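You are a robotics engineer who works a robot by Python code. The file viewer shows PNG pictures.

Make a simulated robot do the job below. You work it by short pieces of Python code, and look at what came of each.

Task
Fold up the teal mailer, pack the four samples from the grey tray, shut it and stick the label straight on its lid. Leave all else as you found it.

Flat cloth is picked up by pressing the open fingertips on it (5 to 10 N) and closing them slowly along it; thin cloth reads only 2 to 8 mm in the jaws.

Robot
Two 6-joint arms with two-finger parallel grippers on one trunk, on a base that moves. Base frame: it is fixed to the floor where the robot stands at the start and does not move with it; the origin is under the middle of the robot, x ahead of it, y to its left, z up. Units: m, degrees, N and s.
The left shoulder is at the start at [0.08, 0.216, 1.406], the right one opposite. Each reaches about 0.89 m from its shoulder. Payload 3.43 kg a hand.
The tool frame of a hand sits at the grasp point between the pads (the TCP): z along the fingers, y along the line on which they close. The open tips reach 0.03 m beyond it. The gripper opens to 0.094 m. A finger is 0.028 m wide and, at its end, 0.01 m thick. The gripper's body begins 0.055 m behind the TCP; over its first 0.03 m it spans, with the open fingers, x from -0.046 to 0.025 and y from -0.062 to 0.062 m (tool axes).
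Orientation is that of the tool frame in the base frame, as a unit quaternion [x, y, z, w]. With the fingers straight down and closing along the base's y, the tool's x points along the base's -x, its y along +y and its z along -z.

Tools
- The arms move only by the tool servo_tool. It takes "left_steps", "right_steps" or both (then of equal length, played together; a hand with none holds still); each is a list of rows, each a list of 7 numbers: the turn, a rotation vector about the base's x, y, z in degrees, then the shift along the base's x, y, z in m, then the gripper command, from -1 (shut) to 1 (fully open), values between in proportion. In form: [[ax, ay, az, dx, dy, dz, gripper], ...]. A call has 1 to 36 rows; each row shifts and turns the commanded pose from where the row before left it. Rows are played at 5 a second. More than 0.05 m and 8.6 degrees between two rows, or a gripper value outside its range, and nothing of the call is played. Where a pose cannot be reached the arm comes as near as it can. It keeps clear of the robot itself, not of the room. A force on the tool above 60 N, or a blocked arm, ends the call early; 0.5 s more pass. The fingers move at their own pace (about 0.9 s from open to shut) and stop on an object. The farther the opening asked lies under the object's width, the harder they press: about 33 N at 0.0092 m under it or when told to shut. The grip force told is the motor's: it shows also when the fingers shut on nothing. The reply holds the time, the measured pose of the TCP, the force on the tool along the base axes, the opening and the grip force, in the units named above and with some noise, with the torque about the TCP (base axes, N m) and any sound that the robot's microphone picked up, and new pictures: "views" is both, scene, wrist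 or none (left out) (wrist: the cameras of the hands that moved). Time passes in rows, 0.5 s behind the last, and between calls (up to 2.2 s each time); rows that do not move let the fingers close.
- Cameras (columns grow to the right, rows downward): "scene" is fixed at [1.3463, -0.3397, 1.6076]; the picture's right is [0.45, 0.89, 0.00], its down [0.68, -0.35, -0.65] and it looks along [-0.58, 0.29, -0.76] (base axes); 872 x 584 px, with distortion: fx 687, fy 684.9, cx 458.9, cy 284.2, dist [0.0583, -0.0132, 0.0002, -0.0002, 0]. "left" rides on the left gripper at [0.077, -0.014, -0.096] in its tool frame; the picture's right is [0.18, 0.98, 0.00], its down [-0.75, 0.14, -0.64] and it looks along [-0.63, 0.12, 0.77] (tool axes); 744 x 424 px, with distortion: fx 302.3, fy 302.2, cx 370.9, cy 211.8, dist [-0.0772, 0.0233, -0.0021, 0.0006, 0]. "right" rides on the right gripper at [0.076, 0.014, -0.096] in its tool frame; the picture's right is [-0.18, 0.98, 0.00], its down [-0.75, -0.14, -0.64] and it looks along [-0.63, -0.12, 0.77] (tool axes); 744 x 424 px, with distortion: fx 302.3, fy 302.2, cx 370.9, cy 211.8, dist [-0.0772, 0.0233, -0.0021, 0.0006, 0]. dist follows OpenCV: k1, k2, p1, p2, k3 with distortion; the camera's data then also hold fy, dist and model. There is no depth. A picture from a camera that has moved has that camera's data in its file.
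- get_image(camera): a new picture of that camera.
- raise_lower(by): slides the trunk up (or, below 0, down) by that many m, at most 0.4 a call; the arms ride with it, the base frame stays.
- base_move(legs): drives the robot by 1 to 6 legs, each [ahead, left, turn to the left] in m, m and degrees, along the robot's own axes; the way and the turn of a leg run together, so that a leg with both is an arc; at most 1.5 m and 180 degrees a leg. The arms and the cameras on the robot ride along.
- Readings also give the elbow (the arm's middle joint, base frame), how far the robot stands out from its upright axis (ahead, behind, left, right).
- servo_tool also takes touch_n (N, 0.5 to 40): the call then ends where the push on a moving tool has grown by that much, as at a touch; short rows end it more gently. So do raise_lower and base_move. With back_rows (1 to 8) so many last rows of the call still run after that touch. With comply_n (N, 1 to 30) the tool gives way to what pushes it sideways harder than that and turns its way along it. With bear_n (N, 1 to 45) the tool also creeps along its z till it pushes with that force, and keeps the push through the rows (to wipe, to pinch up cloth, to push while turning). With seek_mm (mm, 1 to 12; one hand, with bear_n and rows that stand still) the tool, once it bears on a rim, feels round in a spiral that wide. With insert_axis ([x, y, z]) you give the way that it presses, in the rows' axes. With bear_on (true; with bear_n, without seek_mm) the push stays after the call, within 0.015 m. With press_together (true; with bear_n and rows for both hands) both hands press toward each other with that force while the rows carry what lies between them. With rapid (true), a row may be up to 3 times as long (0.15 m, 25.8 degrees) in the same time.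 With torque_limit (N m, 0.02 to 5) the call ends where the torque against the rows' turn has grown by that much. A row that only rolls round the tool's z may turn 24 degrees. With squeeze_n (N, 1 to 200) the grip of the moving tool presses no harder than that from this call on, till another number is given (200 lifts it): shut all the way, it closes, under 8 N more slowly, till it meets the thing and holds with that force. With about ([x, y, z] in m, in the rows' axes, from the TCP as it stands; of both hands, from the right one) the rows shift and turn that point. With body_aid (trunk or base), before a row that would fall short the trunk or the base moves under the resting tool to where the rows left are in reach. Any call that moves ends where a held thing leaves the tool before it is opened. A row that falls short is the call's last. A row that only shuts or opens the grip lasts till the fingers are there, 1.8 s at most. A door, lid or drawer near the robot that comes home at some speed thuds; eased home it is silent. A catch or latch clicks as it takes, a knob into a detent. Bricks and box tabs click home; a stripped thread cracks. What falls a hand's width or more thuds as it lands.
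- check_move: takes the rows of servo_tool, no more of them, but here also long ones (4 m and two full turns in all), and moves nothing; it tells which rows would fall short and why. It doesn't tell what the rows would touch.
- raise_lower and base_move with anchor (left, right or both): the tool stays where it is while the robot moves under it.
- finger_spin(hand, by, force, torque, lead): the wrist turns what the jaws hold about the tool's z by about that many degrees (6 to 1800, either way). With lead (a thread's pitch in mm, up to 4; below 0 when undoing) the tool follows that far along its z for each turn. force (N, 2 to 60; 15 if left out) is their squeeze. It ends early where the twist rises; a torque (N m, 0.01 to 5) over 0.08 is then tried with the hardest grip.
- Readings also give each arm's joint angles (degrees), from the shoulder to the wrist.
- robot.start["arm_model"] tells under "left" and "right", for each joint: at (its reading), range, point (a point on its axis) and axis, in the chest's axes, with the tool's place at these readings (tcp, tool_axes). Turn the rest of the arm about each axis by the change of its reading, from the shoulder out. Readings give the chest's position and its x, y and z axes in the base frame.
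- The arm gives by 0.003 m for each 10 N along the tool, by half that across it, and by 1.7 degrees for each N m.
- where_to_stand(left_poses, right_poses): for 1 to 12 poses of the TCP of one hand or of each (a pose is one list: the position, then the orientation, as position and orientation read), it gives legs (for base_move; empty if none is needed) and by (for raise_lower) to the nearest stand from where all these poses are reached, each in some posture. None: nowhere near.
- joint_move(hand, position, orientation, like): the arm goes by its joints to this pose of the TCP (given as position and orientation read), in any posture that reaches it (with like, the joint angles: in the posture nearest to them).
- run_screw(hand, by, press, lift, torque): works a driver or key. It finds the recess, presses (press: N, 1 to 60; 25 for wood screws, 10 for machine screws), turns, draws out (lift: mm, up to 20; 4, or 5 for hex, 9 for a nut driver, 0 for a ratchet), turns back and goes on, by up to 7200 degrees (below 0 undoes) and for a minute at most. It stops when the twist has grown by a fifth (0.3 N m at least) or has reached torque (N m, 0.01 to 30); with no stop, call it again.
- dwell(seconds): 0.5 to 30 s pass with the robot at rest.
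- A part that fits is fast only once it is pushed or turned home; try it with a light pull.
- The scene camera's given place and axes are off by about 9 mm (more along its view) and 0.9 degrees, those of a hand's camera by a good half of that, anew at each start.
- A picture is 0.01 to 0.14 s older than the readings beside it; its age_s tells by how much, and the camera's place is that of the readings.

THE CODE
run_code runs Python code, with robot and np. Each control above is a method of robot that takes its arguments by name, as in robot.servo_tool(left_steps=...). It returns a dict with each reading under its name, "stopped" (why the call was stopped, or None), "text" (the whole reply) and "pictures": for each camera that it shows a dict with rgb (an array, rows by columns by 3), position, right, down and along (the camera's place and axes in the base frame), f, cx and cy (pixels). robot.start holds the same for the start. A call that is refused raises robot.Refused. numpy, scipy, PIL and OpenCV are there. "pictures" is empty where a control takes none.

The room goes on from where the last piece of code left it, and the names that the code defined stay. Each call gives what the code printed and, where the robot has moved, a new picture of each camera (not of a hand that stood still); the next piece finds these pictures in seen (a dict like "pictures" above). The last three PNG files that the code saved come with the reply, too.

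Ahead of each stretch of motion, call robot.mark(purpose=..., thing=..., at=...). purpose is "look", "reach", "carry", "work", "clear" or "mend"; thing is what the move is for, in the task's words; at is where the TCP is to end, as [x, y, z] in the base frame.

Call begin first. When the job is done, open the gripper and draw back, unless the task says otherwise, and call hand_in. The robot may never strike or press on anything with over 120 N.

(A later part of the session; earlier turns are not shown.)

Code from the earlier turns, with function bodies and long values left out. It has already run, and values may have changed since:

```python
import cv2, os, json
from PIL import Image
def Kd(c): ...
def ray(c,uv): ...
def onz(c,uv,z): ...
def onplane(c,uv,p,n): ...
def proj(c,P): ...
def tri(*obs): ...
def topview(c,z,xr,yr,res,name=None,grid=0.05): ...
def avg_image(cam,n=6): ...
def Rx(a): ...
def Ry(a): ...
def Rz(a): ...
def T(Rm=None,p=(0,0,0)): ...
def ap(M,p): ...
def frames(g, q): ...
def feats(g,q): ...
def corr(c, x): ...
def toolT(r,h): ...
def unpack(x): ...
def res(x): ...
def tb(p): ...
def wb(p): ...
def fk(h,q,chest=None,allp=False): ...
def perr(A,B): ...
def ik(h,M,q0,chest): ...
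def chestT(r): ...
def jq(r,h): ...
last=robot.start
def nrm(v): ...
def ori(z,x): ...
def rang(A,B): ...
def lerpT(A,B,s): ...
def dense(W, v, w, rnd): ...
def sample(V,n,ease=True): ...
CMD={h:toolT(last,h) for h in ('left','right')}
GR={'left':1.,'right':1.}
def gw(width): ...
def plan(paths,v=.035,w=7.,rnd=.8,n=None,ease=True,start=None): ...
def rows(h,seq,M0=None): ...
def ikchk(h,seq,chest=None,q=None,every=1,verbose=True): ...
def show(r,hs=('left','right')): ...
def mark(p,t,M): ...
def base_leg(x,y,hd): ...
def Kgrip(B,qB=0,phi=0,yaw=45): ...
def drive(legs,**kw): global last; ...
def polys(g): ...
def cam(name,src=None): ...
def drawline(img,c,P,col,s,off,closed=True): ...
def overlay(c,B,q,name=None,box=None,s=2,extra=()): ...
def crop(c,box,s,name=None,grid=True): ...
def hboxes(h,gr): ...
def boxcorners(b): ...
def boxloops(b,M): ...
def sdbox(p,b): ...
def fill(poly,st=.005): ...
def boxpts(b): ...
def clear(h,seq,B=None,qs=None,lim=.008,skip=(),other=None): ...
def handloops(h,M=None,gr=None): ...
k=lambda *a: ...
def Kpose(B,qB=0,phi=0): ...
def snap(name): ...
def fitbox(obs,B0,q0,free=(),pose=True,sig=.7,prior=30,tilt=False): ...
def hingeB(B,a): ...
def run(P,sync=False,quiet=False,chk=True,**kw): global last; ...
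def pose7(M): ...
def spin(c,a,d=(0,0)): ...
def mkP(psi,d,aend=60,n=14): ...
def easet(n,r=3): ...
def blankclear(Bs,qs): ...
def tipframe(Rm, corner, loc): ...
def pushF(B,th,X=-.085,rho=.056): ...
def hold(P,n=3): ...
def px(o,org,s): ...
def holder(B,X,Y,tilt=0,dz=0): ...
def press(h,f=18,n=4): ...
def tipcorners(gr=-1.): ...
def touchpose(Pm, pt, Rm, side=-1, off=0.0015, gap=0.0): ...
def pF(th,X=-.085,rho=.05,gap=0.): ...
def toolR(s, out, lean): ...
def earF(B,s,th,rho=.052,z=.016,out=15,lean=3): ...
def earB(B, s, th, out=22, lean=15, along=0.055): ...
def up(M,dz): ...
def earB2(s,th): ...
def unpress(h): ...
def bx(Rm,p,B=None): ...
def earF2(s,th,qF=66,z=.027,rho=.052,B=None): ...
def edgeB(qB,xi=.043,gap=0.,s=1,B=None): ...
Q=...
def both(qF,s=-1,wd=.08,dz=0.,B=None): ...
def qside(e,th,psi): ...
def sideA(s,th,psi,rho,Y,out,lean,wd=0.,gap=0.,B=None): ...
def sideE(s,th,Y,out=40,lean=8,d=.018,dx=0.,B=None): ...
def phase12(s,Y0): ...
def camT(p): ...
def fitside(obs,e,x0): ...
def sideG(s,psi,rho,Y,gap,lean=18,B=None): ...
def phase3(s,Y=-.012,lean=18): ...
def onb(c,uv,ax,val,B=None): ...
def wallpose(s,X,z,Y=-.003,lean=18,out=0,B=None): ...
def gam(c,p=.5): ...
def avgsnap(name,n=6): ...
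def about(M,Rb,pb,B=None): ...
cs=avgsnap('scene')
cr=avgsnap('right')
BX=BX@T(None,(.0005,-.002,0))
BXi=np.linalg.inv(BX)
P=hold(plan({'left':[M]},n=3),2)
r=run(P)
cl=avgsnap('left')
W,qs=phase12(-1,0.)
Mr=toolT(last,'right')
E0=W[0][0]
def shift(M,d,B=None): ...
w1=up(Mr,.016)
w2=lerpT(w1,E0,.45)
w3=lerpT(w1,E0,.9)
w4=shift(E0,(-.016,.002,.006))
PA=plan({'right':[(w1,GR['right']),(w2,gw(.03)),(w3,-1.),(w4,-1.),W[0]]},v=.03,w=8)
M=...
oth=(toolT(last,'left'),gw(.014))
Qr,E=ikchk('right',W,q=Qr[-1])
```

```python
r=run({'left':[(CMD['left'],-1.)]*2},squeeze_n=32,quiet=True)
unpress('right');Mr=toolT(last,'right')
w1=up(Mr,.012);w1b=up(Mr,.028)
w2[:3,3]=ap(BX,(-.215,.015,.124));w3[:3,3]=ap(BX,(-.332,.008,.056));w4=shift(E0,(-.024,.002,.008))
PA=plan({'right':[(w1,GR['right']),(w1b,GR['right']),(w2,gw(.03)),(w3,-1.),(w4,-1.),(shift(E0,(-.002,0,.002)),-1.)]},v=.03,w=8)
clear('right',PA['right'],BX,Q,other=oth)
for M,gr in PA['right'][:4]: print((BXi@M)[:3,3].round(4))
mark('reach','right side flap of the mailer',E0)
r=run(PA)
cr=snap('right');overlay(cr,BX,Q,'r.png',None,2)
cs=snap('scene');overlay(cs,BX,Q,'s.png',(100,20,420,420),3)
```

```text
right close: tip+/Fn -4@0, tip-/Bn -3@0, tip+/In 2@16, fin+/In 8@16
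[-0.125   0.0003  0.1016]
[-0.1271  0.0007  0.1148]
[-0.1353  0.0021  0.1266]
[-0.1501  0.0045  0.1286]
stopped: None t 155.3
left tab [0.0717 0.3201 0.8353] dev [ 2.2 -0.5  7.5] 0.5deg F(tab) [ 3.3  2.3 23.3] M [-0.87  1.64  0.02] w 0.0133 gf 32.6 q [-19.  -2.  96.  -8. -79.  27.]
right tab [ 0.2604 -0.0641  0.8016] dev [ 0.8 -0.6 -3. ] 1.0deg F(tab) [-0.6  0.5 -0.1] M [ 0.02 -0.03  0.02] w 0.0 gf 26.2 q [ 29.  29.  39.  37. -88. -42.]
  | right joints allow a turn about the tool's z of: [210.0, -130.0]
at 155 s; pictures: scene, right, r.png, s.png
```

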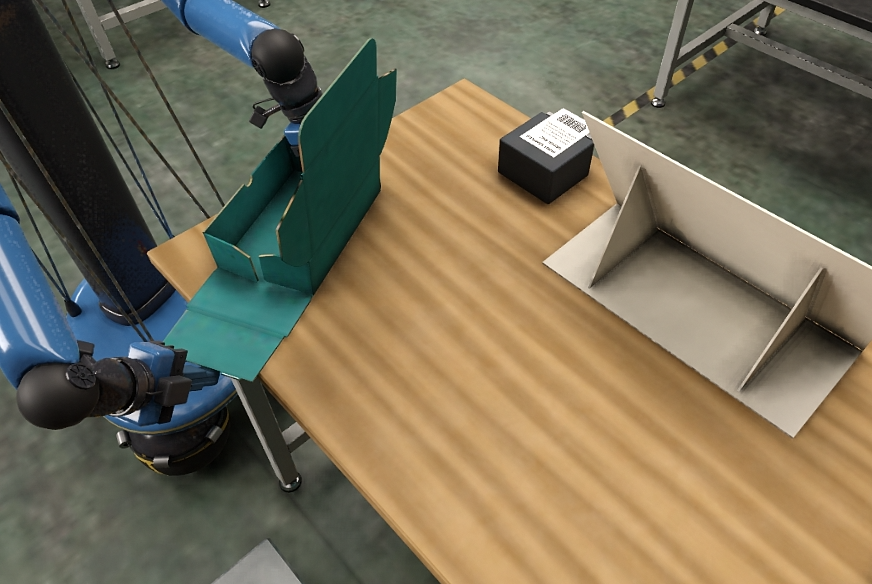

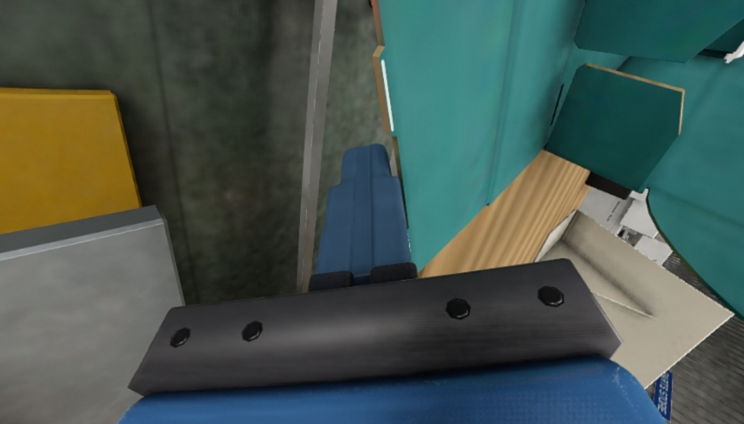

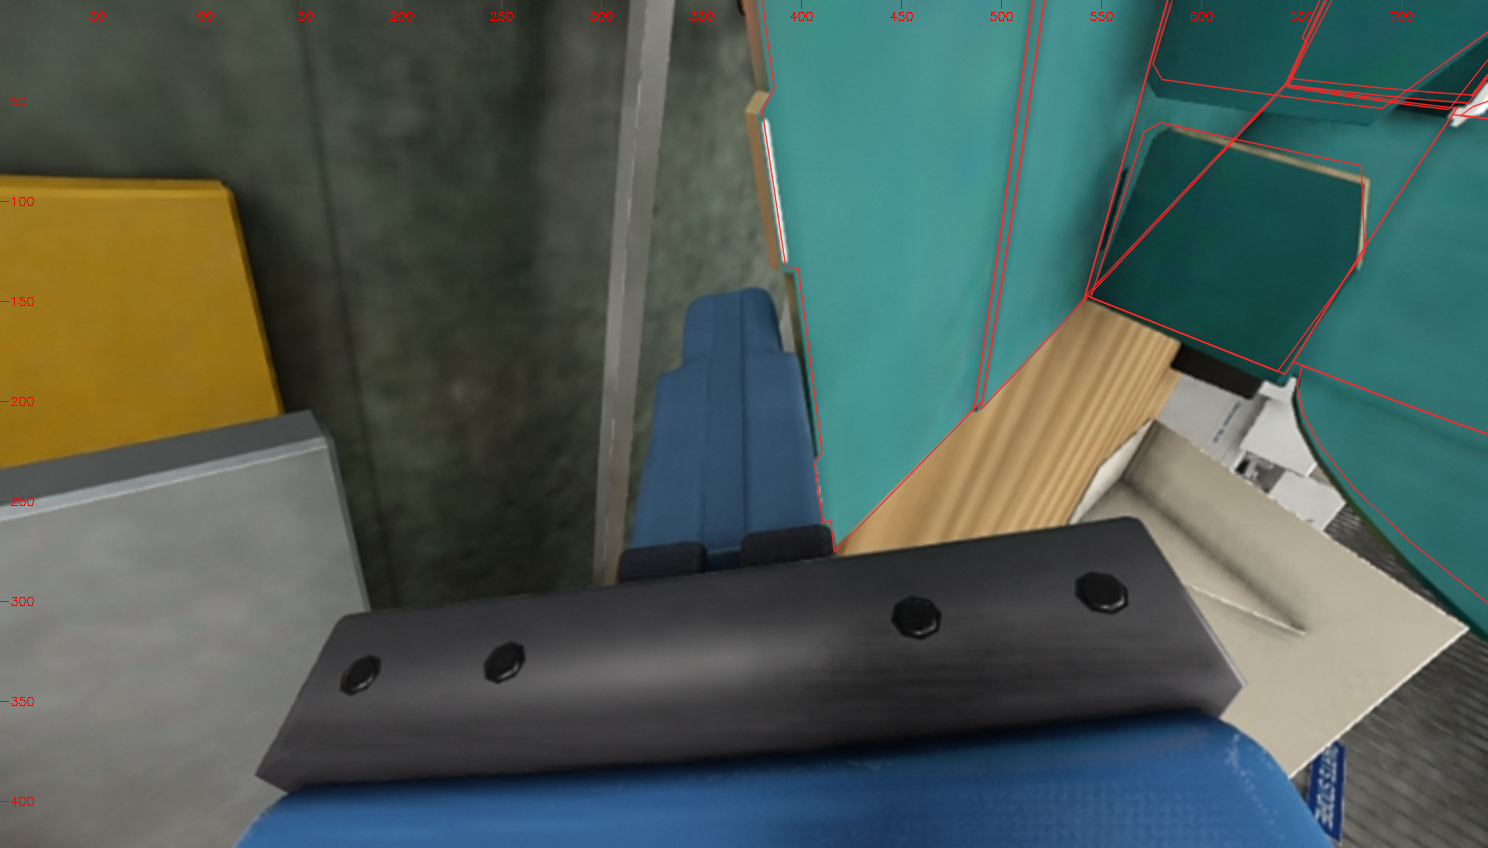

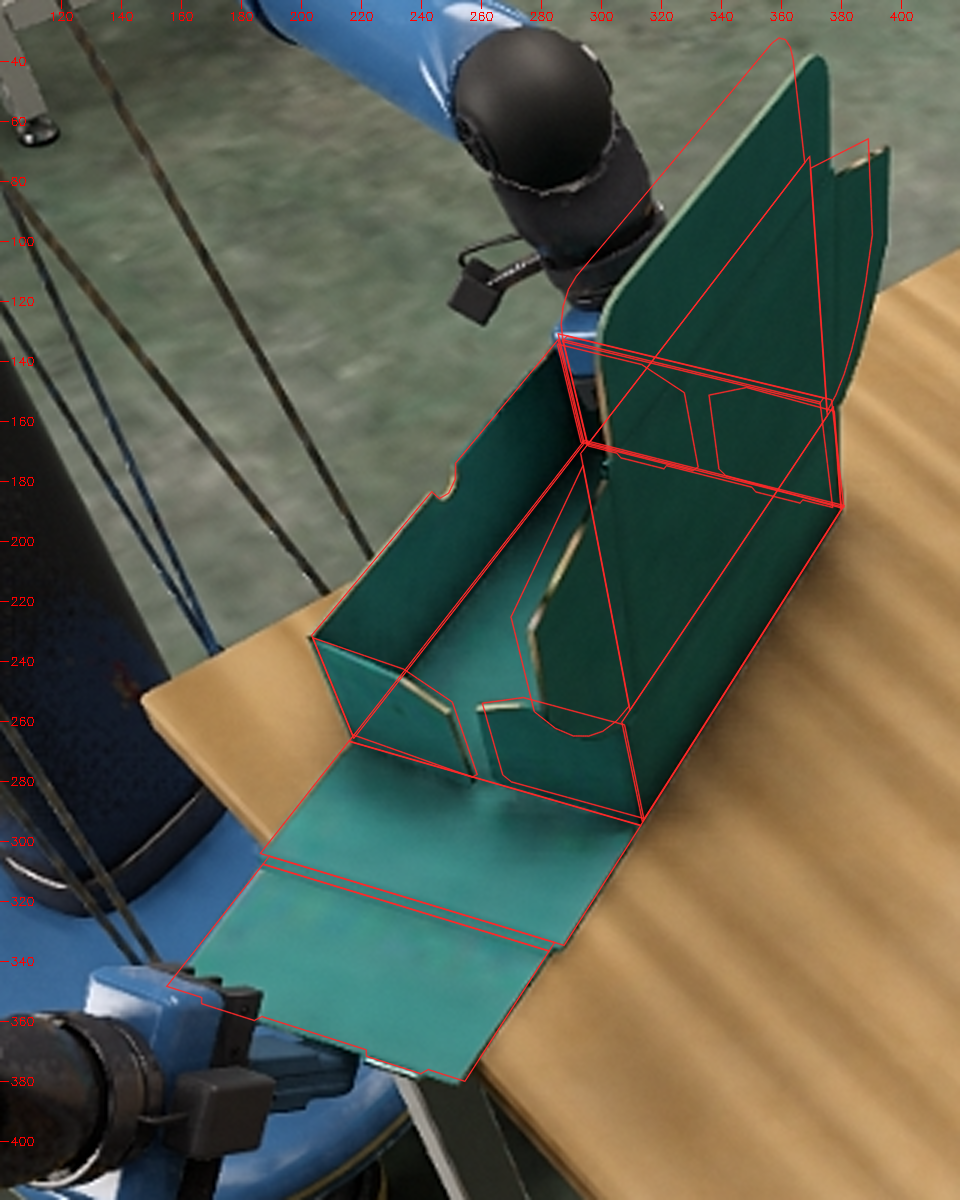

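```python
CMD['right']=lerpT(toolT(last,'right'),CMD['right'],.25)
P=plan({'right':W[1:]},v=.015,rnd=0)
print(len(P['right']))
mark('work','right side flap of the mailer',W[-1][0])
r=run(P)
cr=snap('right');cs=snap('scene');overlay(cr,BX,qs[-1],'r.png',None,2);overlay(cs,BX,qs[-1],'s.png',(120,100,380,340),4)
```

```text
24
stopped: None t 160.5
left tab [0.0716 0.3205 0.8351] dev [ 2.1 -0.1  7.3] 0.6deg F(tab) [-0.3  1.4 21.4] M [-0.42  0.27 -0.08] w 0.0133 gf 32.6 q [-19.  -2.  96.  -8. -79.  27.]
right tab [0.1765 0.1095 0.9164] dev [-0.4 -1.5 -2. ] 0.7deg F(tab) [-1.   0.5  1.2] M [0.02 0.08 0.08] w 0.0685 gf 0.3 q [-13.   2. 106.  -1. -90.   6.]
  | right joints allow a turn about the tool's z of: [160.0, -170.0]
at 161 s; pictures: scene, right, r.png, s.png
```

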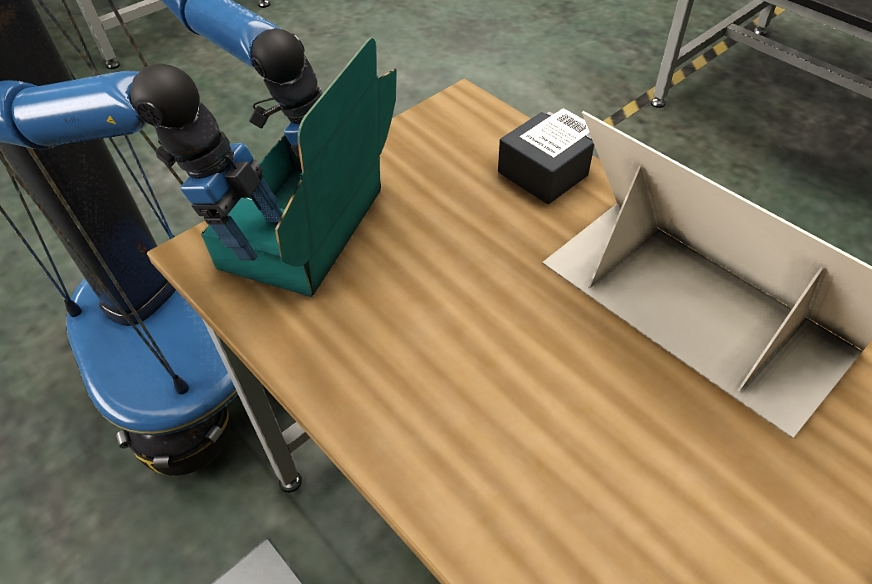

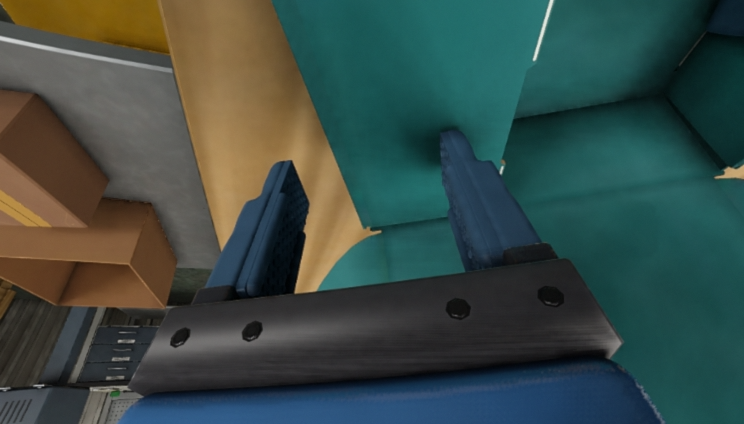

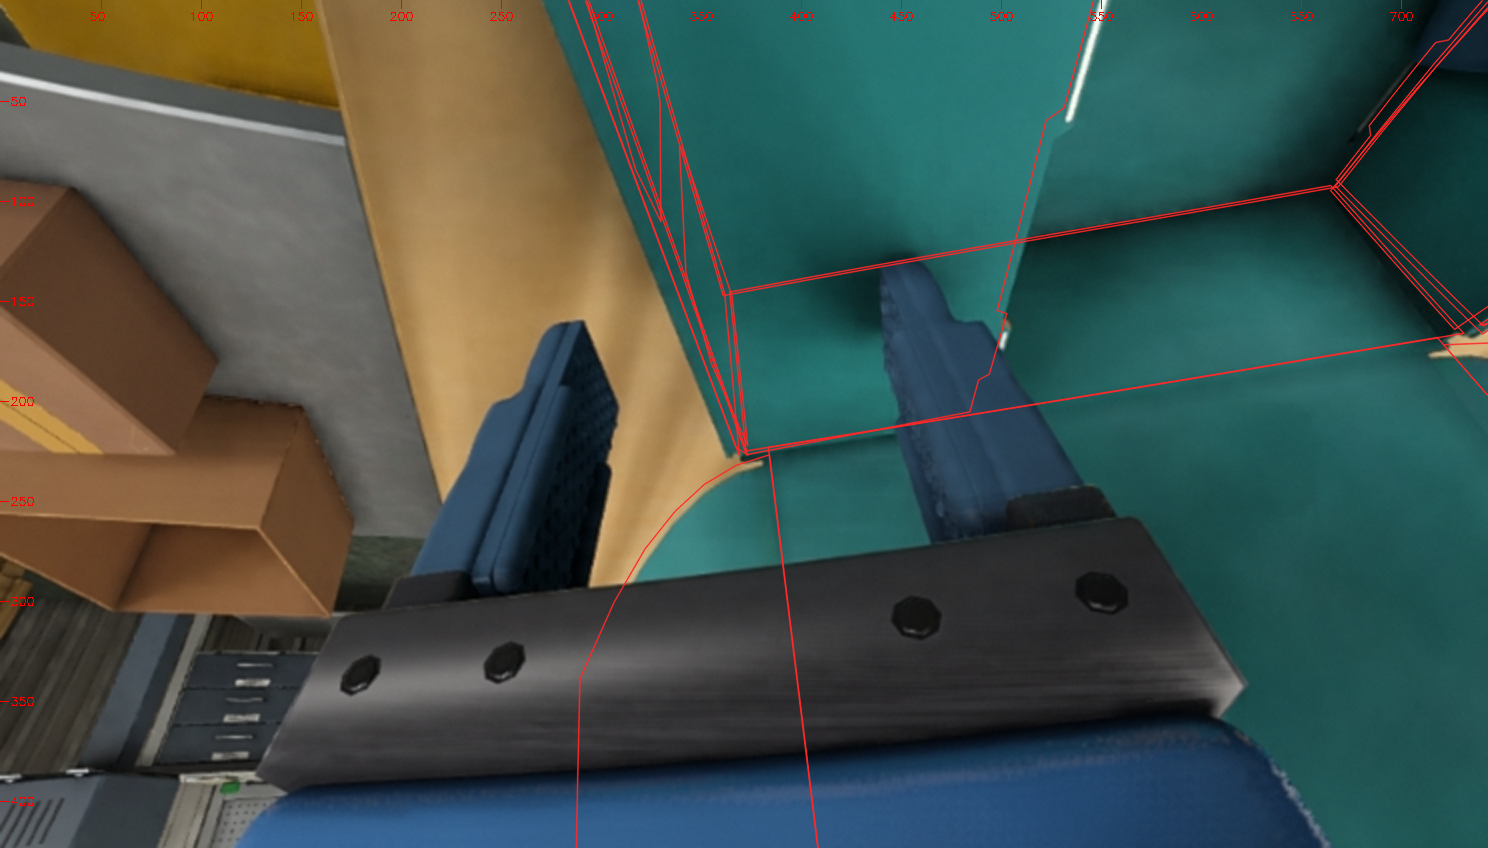

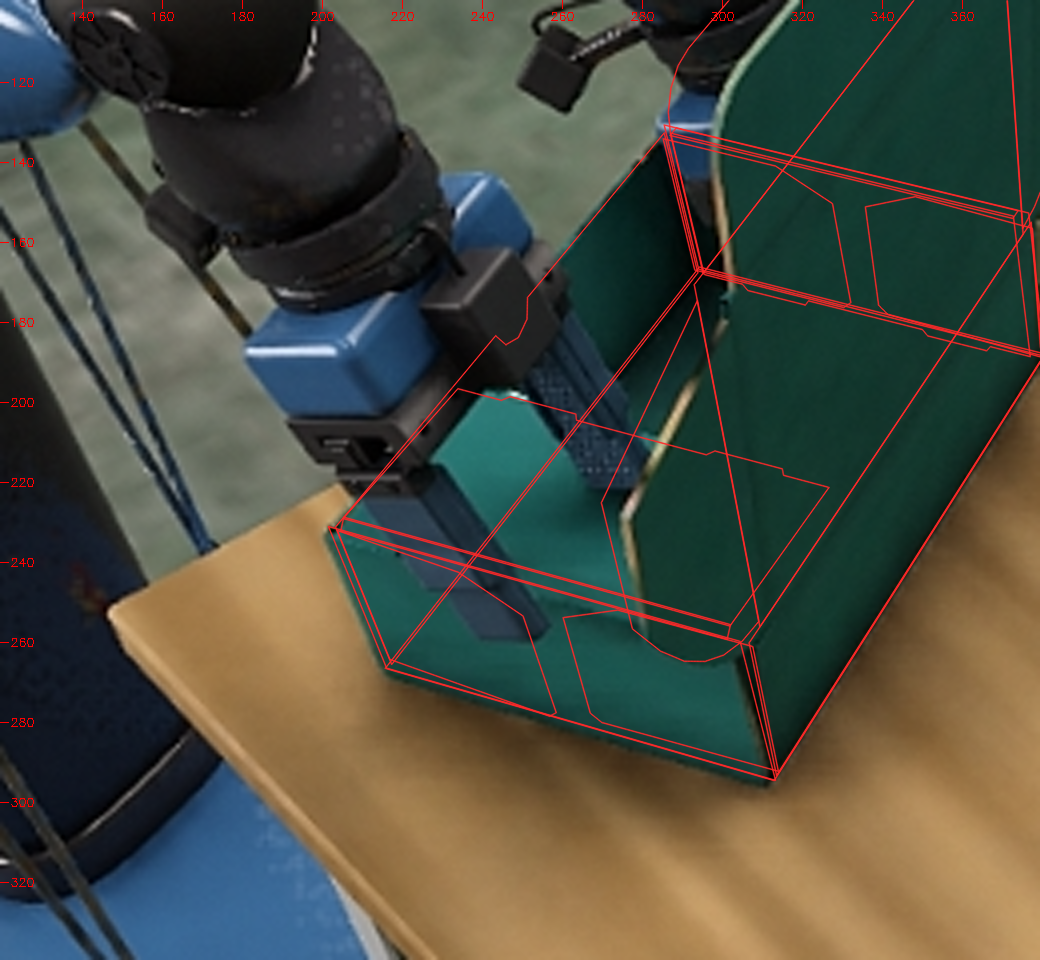

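```python
CMD['right']=lerpT(toolT(last,'right'),CMD['right'],.2)
W3=[];q3=[]
for psi,rho,gap in ((106,.0505,.014),(122,.054,.009),(138,.059,.005),(152,.063,.004),(163,.065,.003)):
    W3.append(sideG(-1,psi,rho,-.012,gap));q3.append(qside('n',90,psi))
for M,gr in W3: print((BXi@M)[:3,3].round(4),round((gr+1)*.047,4))
zf=.0465
W3[-1][0][:3,3]=ap(BX,np.r_[(BXi@W3[-1][0])[:2,3],max(zf,(BXi@W3[-1][0])[2,3])])
clear('right',W3,BX,q3,other=oth);ikchk('right',W3)
P=plan({'right':W3},v=.007,rnd=0)
B0_=W3[-1][0];C_=wallpose(-1,.1235,zf+.0005)
P['right']+=[(lerpT(B0_,C_,t),-1.) for t in (0,.05,.25,.5,.8,1,1)]
D_=about(C_,Ry(4.5),(-.1235,0,.062));D_=shift(D_,(.0005,0,0))
P['right']+=[(lerpT(C_,D_,t),-1.) for t in (.2,.5,.8,1,1,1)]
print(len(P['right']))
mark('work','right inner wall of the mailer',D_)
r=run(P,squeeze_n=200)
print((BXi@toolT(r,'right'))[:3,3])
cr=avgsnap('right');crop(gam(cr,.45),(200,0,460,220),5,'r.png')
```

```text
[-0.1092 -0.0027  0.1042] 0.0672
[-0.1066 -0.0027  0.0886] 0.0624
[-0.1065 -0.0027  0.0712] 0.0546
[-0.1103 -0.0027  0.0568] 0.0451
[-0.1148 -0.0027  0.048 ] 0.0339
right close: tip+/In 1@3, tip-/Fn 1@4, fin-/Fn 1@4, fin-/Sn 4@4, tip-/Sn 4@4, tip-/Bn 4@4, fin-/Bn 4@4, fin-/Tn 5@4, fin+/In 8@4
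right maxerr mm 0.0@2 min [-15.   1.  95.  -2. -89.   6.] max [-13.   2. 104.  -2. -79.   7.] end [-13.   1.  95.  -2. -79.   6.] jump 3
26
stopped: None t 166.5
left tab [0.0729 0.3195 0.8363] dev [ 3.4 -1.2  8.5] 0.6deg F(tab) [ 0.1  2.4 20.7] M [-0.38  0.28 -0.11] w 0.0133 gf 32.8 q [-19.  -2.  96.  -8. -79.  27.]
right tab [0.1832 0.1027 0.8525] dev [0.9 1.9 3.3] 2.0deg F(tab) [-1.5 -2.5 11.2] M [ 0.85  0.55 -0.02] w 0.015 gf 22.5 q [-13.   2.  95.  -4. -79.   6.]
  | left_mean force: [0.05, 2.12, 21.01]
  | right_mean force: [-1.22, -3.08, 9.71]
  | right joints allow a turn about the tool's z of: [160.0, -170.0]
[-0.1229 -0.0047  0.0503]
at 167 s; pictures: scene, right, r.png
```

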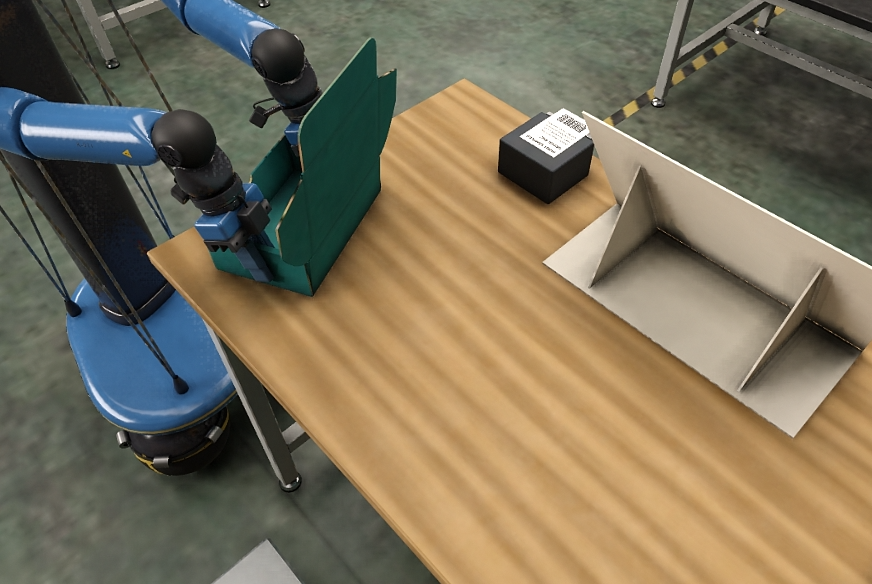

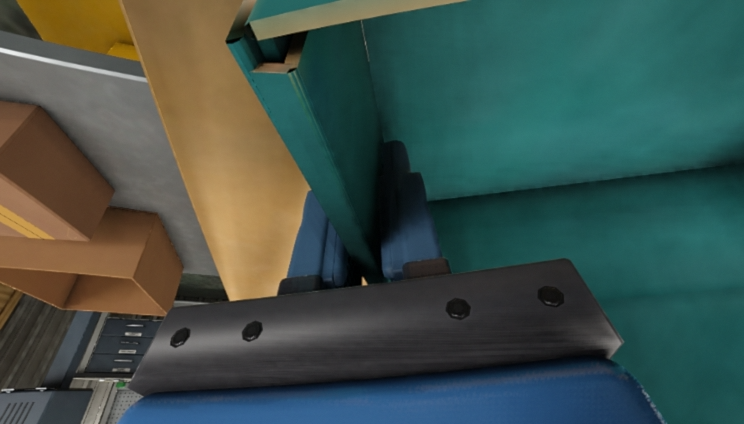

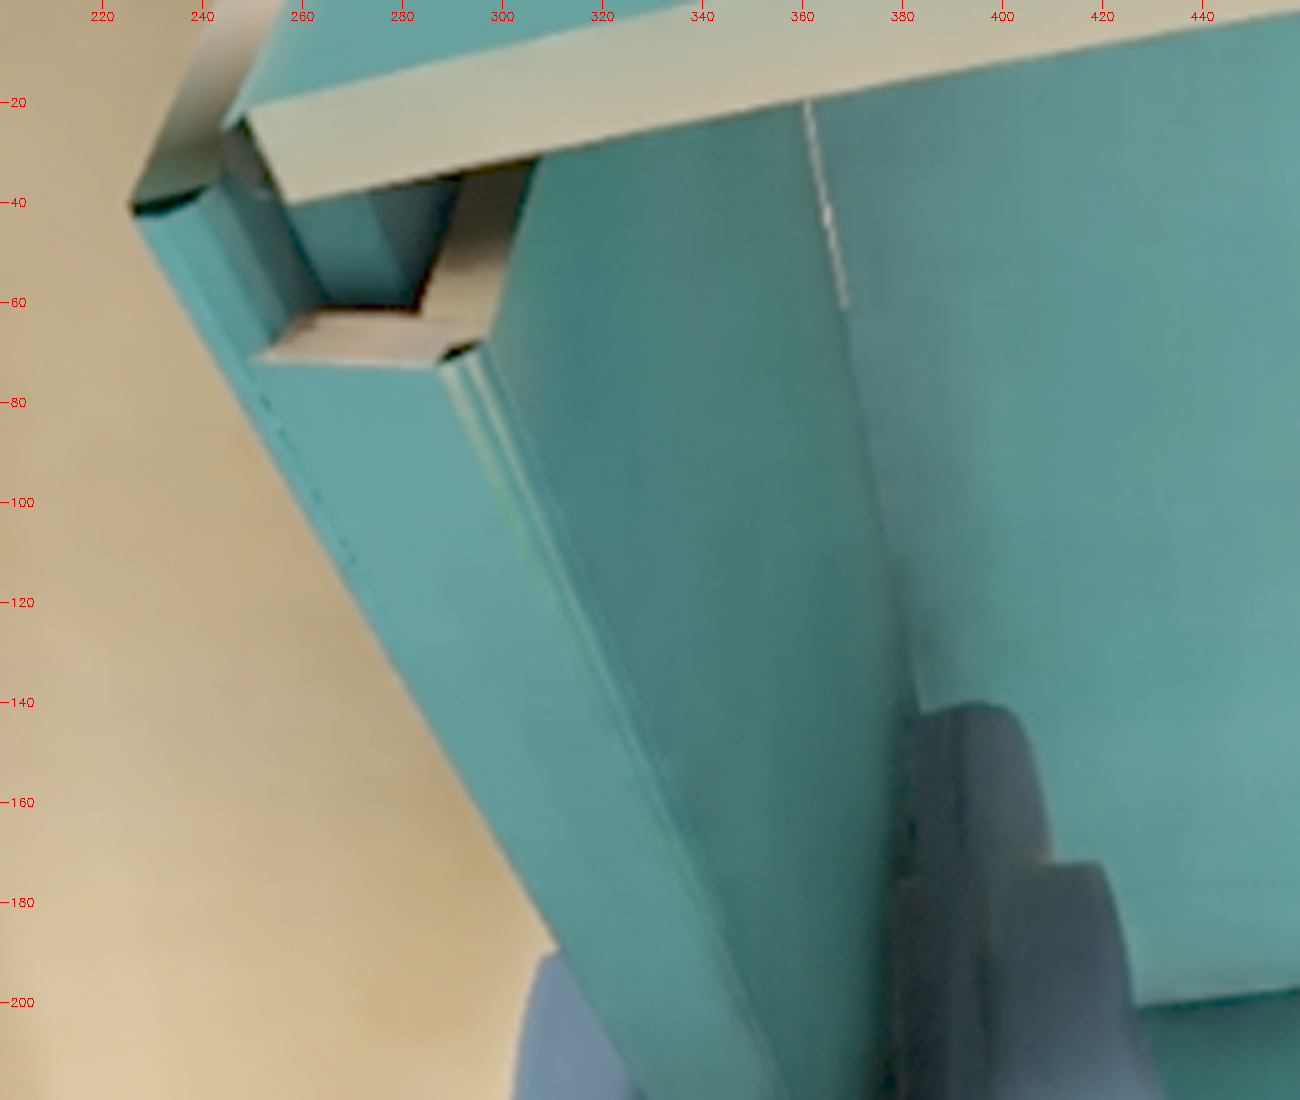

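```python
M=up(about(CMD['right'],Ry(1.),(-.1235,0,.062)),.003)
P=hold(plan({'right':[M]},n=3),3)
mark('work','right inner wall of the mailer',M)
r=run(P,squeeze_n=40)
print((BXi@toolT(r,'right'))[:3,3])
cr=avgsnap('right');crop(gam(cr,.45),(200,0,460,220),5,'r.png')
```

```text
stopped: None t 167.8
left tab [0.0729 0.3195 0.8363] dev [ 3.4 -1.2  8.5] 0.6deg F(tab) [-2.2  0.9 21.4] M [-0.19 -0.17 -0.02] w 0.0133 gf 32.8 q [-19.  -2.  96.  -8. -79.  27.]
right tab [0.1835 0.1023 0.8524] dev [1.1 1.8 0.1] 2.1deg F(tab) [-0.1 -0.5  2.8] M [0.96 0.52 0.04] w 0.0153 gf 22.8 q [-14.   2.  95.  -5. -80.   6.]
  | left_mean force: [-1.49, 1.08, 21.42]
  | right_mean force: [-0.29, -1.42, 3.47]
  | right joints allow a turn about the tool's z of: [160.0, -170.0]
[-0.1234 -0.0048  0.0502]
at 168 s; pictures: scene, r.png
```

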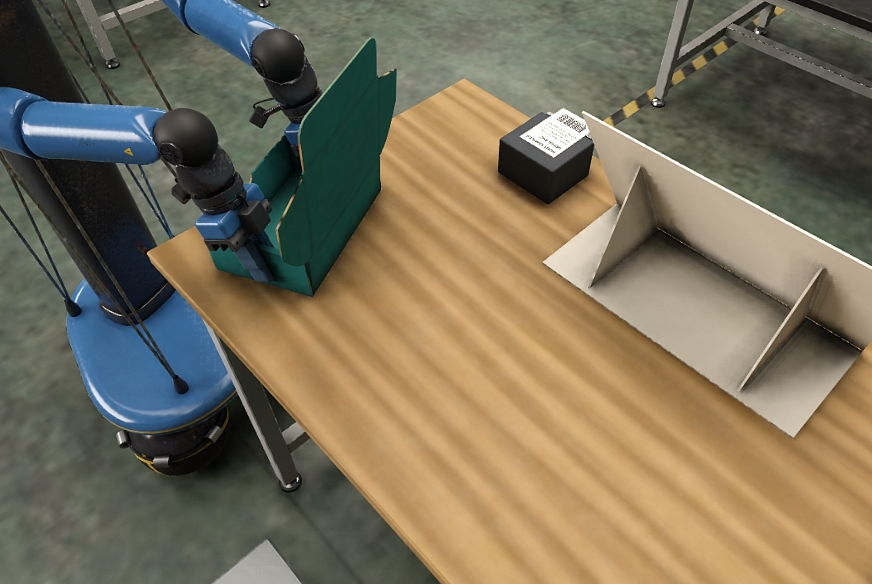

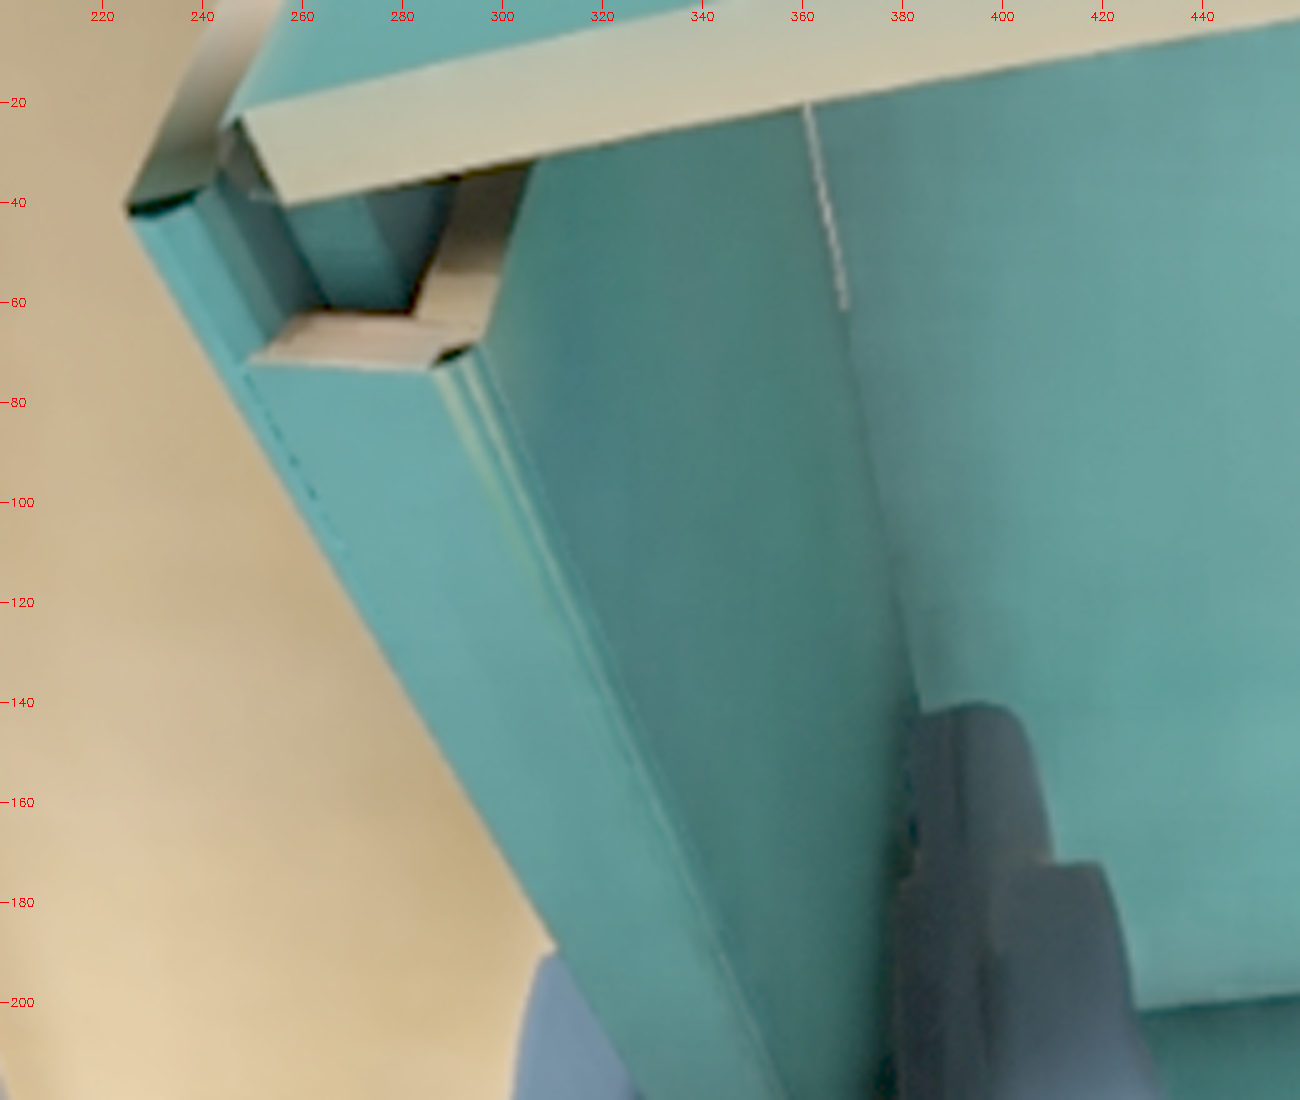

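```python
r=run({'right':[(CMD['right'],-1.)]*4},squeeze_n=32)
print((BXi@toolT(r,'right'))[:3,3])
cr=avgsnap('right');crop(gam(cr,.45),(200,0,460,220),5,'r.png')
```

```text
stopped: None t 168.7
left tab [0.0729 0.3195 0.8363] dev [ 3.4 -1.2  8.5] 0.6deg F(tab) [-0.6  1.9 22.8] M [-0.36  0.26 -0.01] w 0.0133 gf 32.9 q [-19.  -2.  96.  -8. -79.  27.]
right tab [0.1844 0.1014 0.8522] dev [ 2.   0.9 -0.1] 1.4deg F(tab) [-0.5 -1.2  3.4] M [0.69 0.31 0.02] w 0.0149 gf 21.8 q [-14.   2.  95.  -6. -80.   6.]
  | left_mean force: [-1.63, 0.95, 21.83]
  | right_mean force: [0.3, -1.74, 3.39]
  | right joints allow a turn about the tool's z of: [160.0, -170.0]
[-0.1246 -0.0052  0.05  ]
at 169 s; pictures: scene, r.png
```

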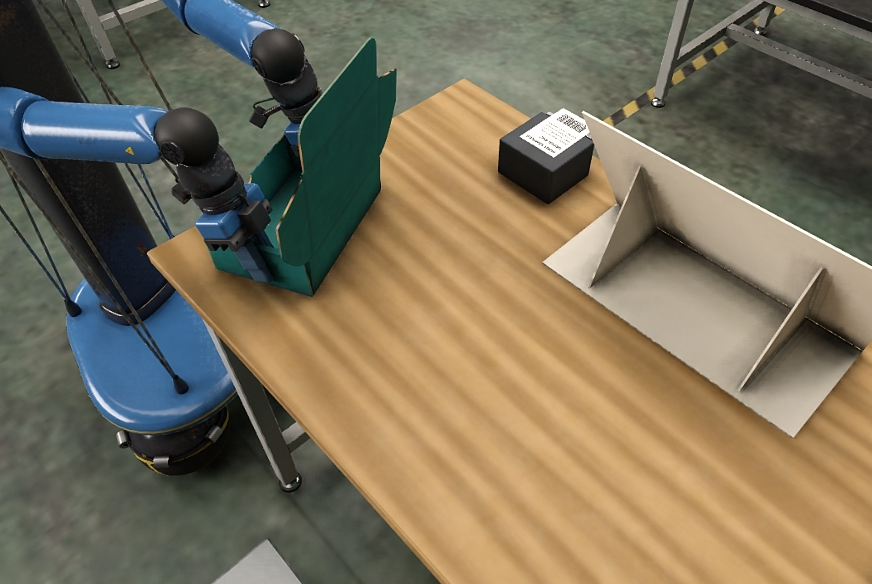

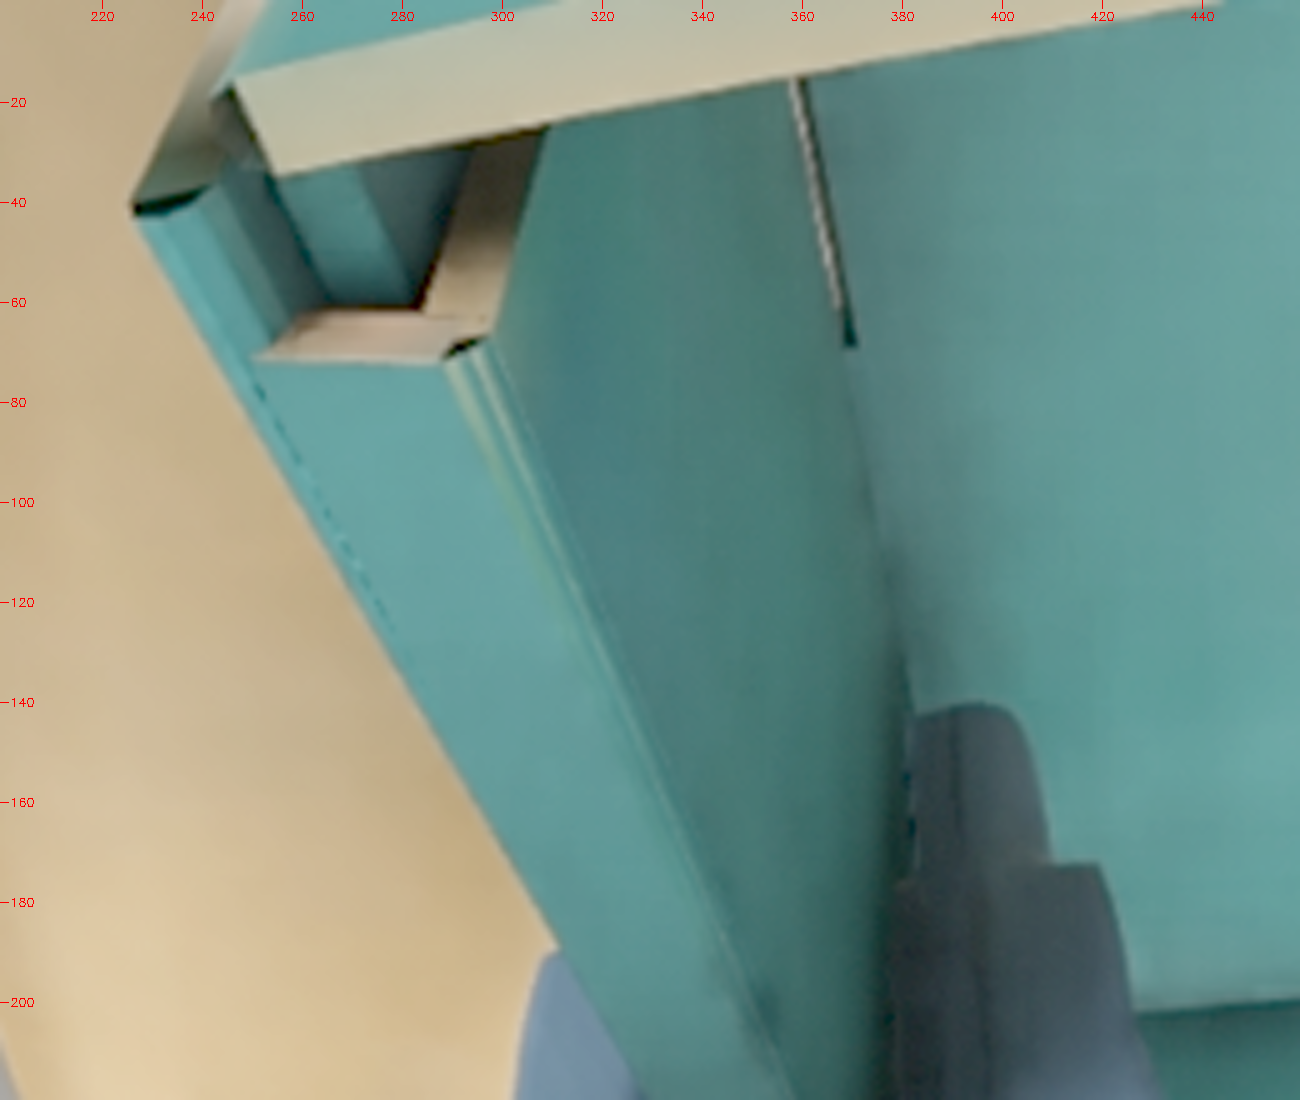

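```python
M=up(about(CMD['right'],Ry(-2.5),(-.1235,0,.062)),-.017)
P={'right':[(CMD['right'],-1.)]*1+hold(plan({'right':[M]},n=7),3)['right']}
mark('work','right side wall of the mailer',M)
r=run(P,squeeze_n=10)
print((BXi@toolT(r,'right'))[:3,3])
cr=avgsnap('right');crop(gam(cr,.45),(200,0,460,220),5,'r.png')
```

```text
stopped: None t 171.0
left tab [0.0729 0.3195 0.8363] dev [ 3.4 -1.2  8.5] 0.6deg F(tab) [-0.6  1.7 20.8] M [-0.31  0.17  0.01] w 0.0133 gf 33.5 q [-19.  -2.  96.  -8. -79.  27.]
right tab [0.1844 0.1026 0.8399] dev [2.2 1.5 4.7] 0.7deg F(tab) [ 1.3 -5.1 11.7] M [0.36 0.22 0.03] w 0.0153 gf 7.7 q [-13.   2.  93.  -4. -77.   6.]
  | left_mean force: [-0.97, 1.99, 21.35]
  | right_mean force: [2.41, -4.13, 12.31]
  | right joints allow a turn about the tool's z of: [160.0, -170.0]
  | heard: click, click
[-0.1236 -0.0057  0.0377]
at 171 s; pictures: scene, right, r.png
```

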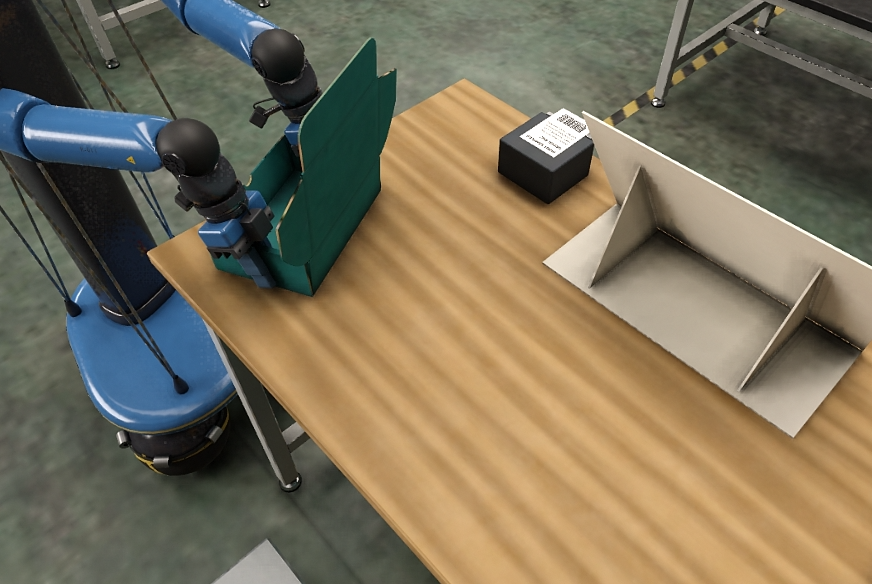

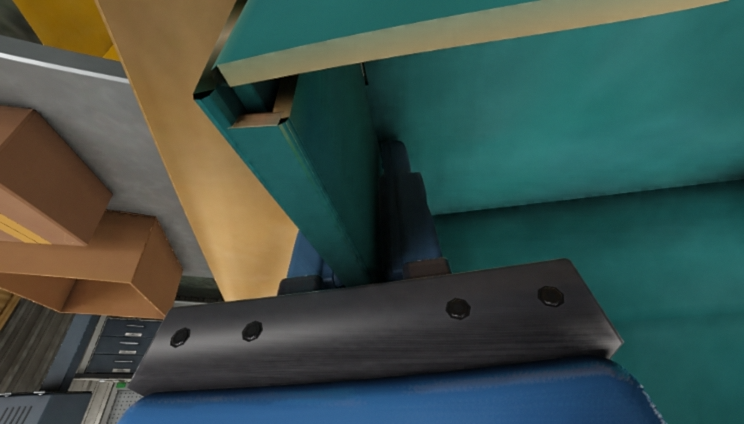

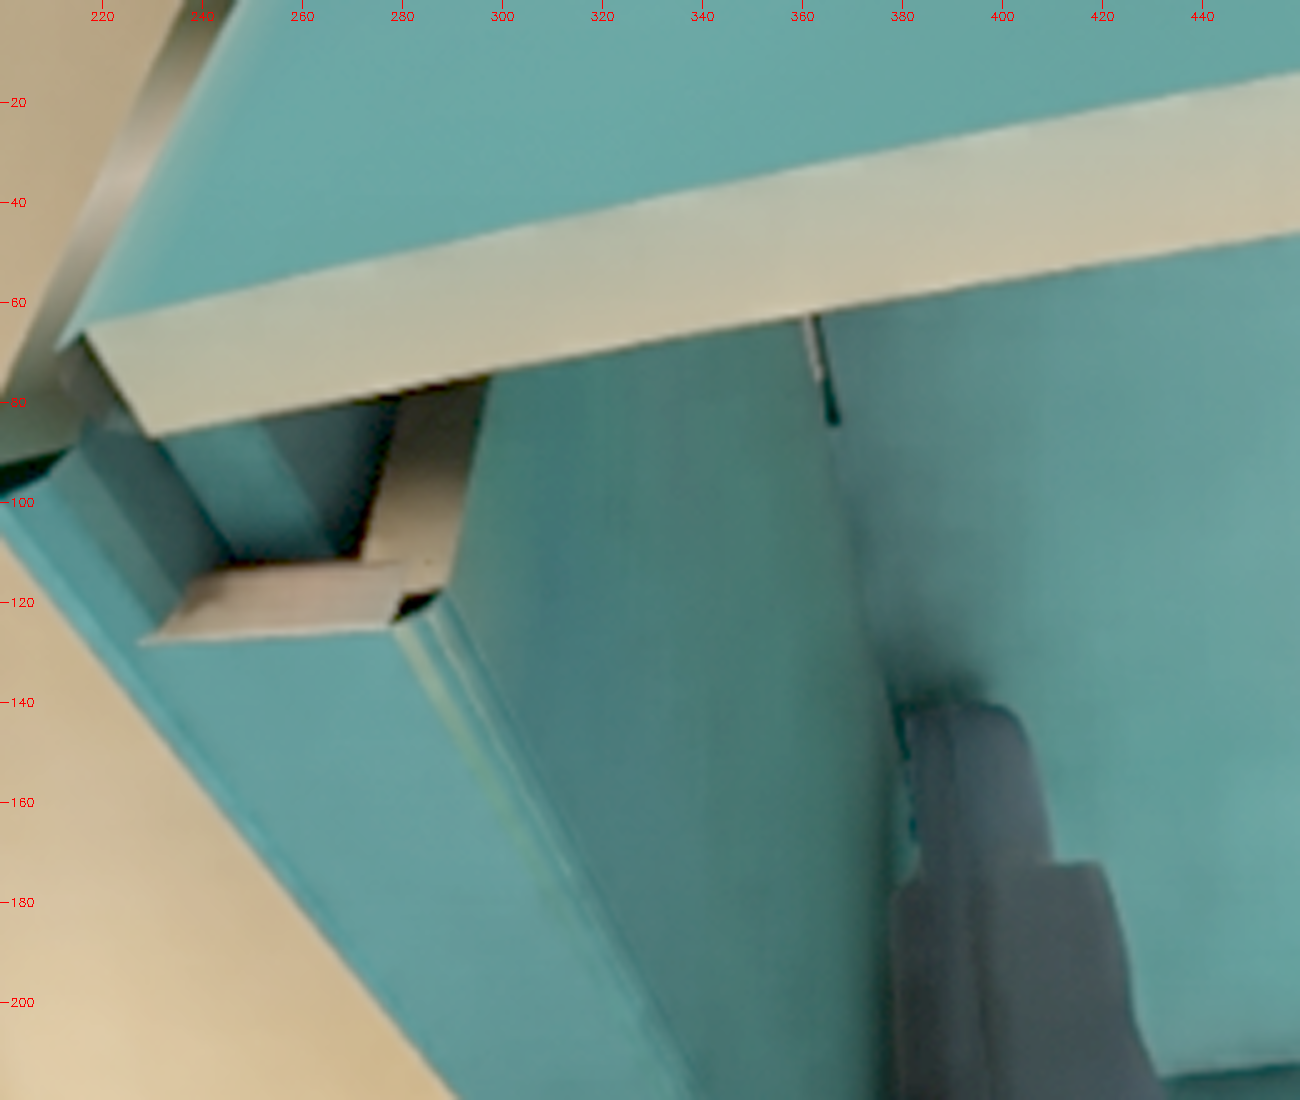

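```python
Q.update(Sn=90,Tn=90,In=90,Fn=90,Bn=90)
for h in ('left','right'):
    c=robot.start['pictures'][h];Image.fromarray(cv2.resize(c['rgb'],None,fx=2,fy=2,interpolation=cv2.INTER_CUBIC)).save(h[0]+'.png')
cs=snap('scene')
for nm,uv in dict(leg=(657,103),leg2=(757,33),tape1=(612,120),tape2=(780,12),legL=(112,65)).items(): print(nm,tb(onz(cs,uv,0.)))
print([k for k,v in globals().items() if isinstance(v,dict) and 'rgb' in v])
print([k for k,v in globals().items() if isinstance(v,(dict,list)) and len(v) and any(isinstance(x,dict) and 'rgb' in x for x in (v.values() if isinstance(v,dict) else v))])
print(tb((0,0,0)),toolT(robot.start,'left')[:3,3],toolT(robot.start,'right')[:3,3])
import os;print(os.getcwd(),os.listdir('.'))
```

```text
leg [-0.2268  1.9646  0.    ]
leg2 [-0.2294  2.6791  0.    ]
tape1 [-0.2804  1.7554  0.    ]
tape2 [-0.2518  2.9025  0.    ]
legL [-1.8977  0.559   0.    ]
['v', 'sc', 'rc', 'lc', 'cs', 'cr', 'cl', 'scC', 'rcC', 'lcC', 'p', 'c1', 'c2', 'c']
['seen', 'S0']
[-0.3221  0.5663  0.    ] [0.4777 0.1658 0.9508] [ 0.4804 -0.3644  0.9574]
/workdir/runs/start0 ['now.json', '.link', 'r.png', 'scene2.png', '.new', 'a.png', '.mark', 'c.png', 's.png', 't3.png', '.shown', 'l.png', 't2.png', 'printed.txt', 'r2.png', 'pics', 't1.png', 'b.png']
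at 171 s; pictures: l.png, r.png
```

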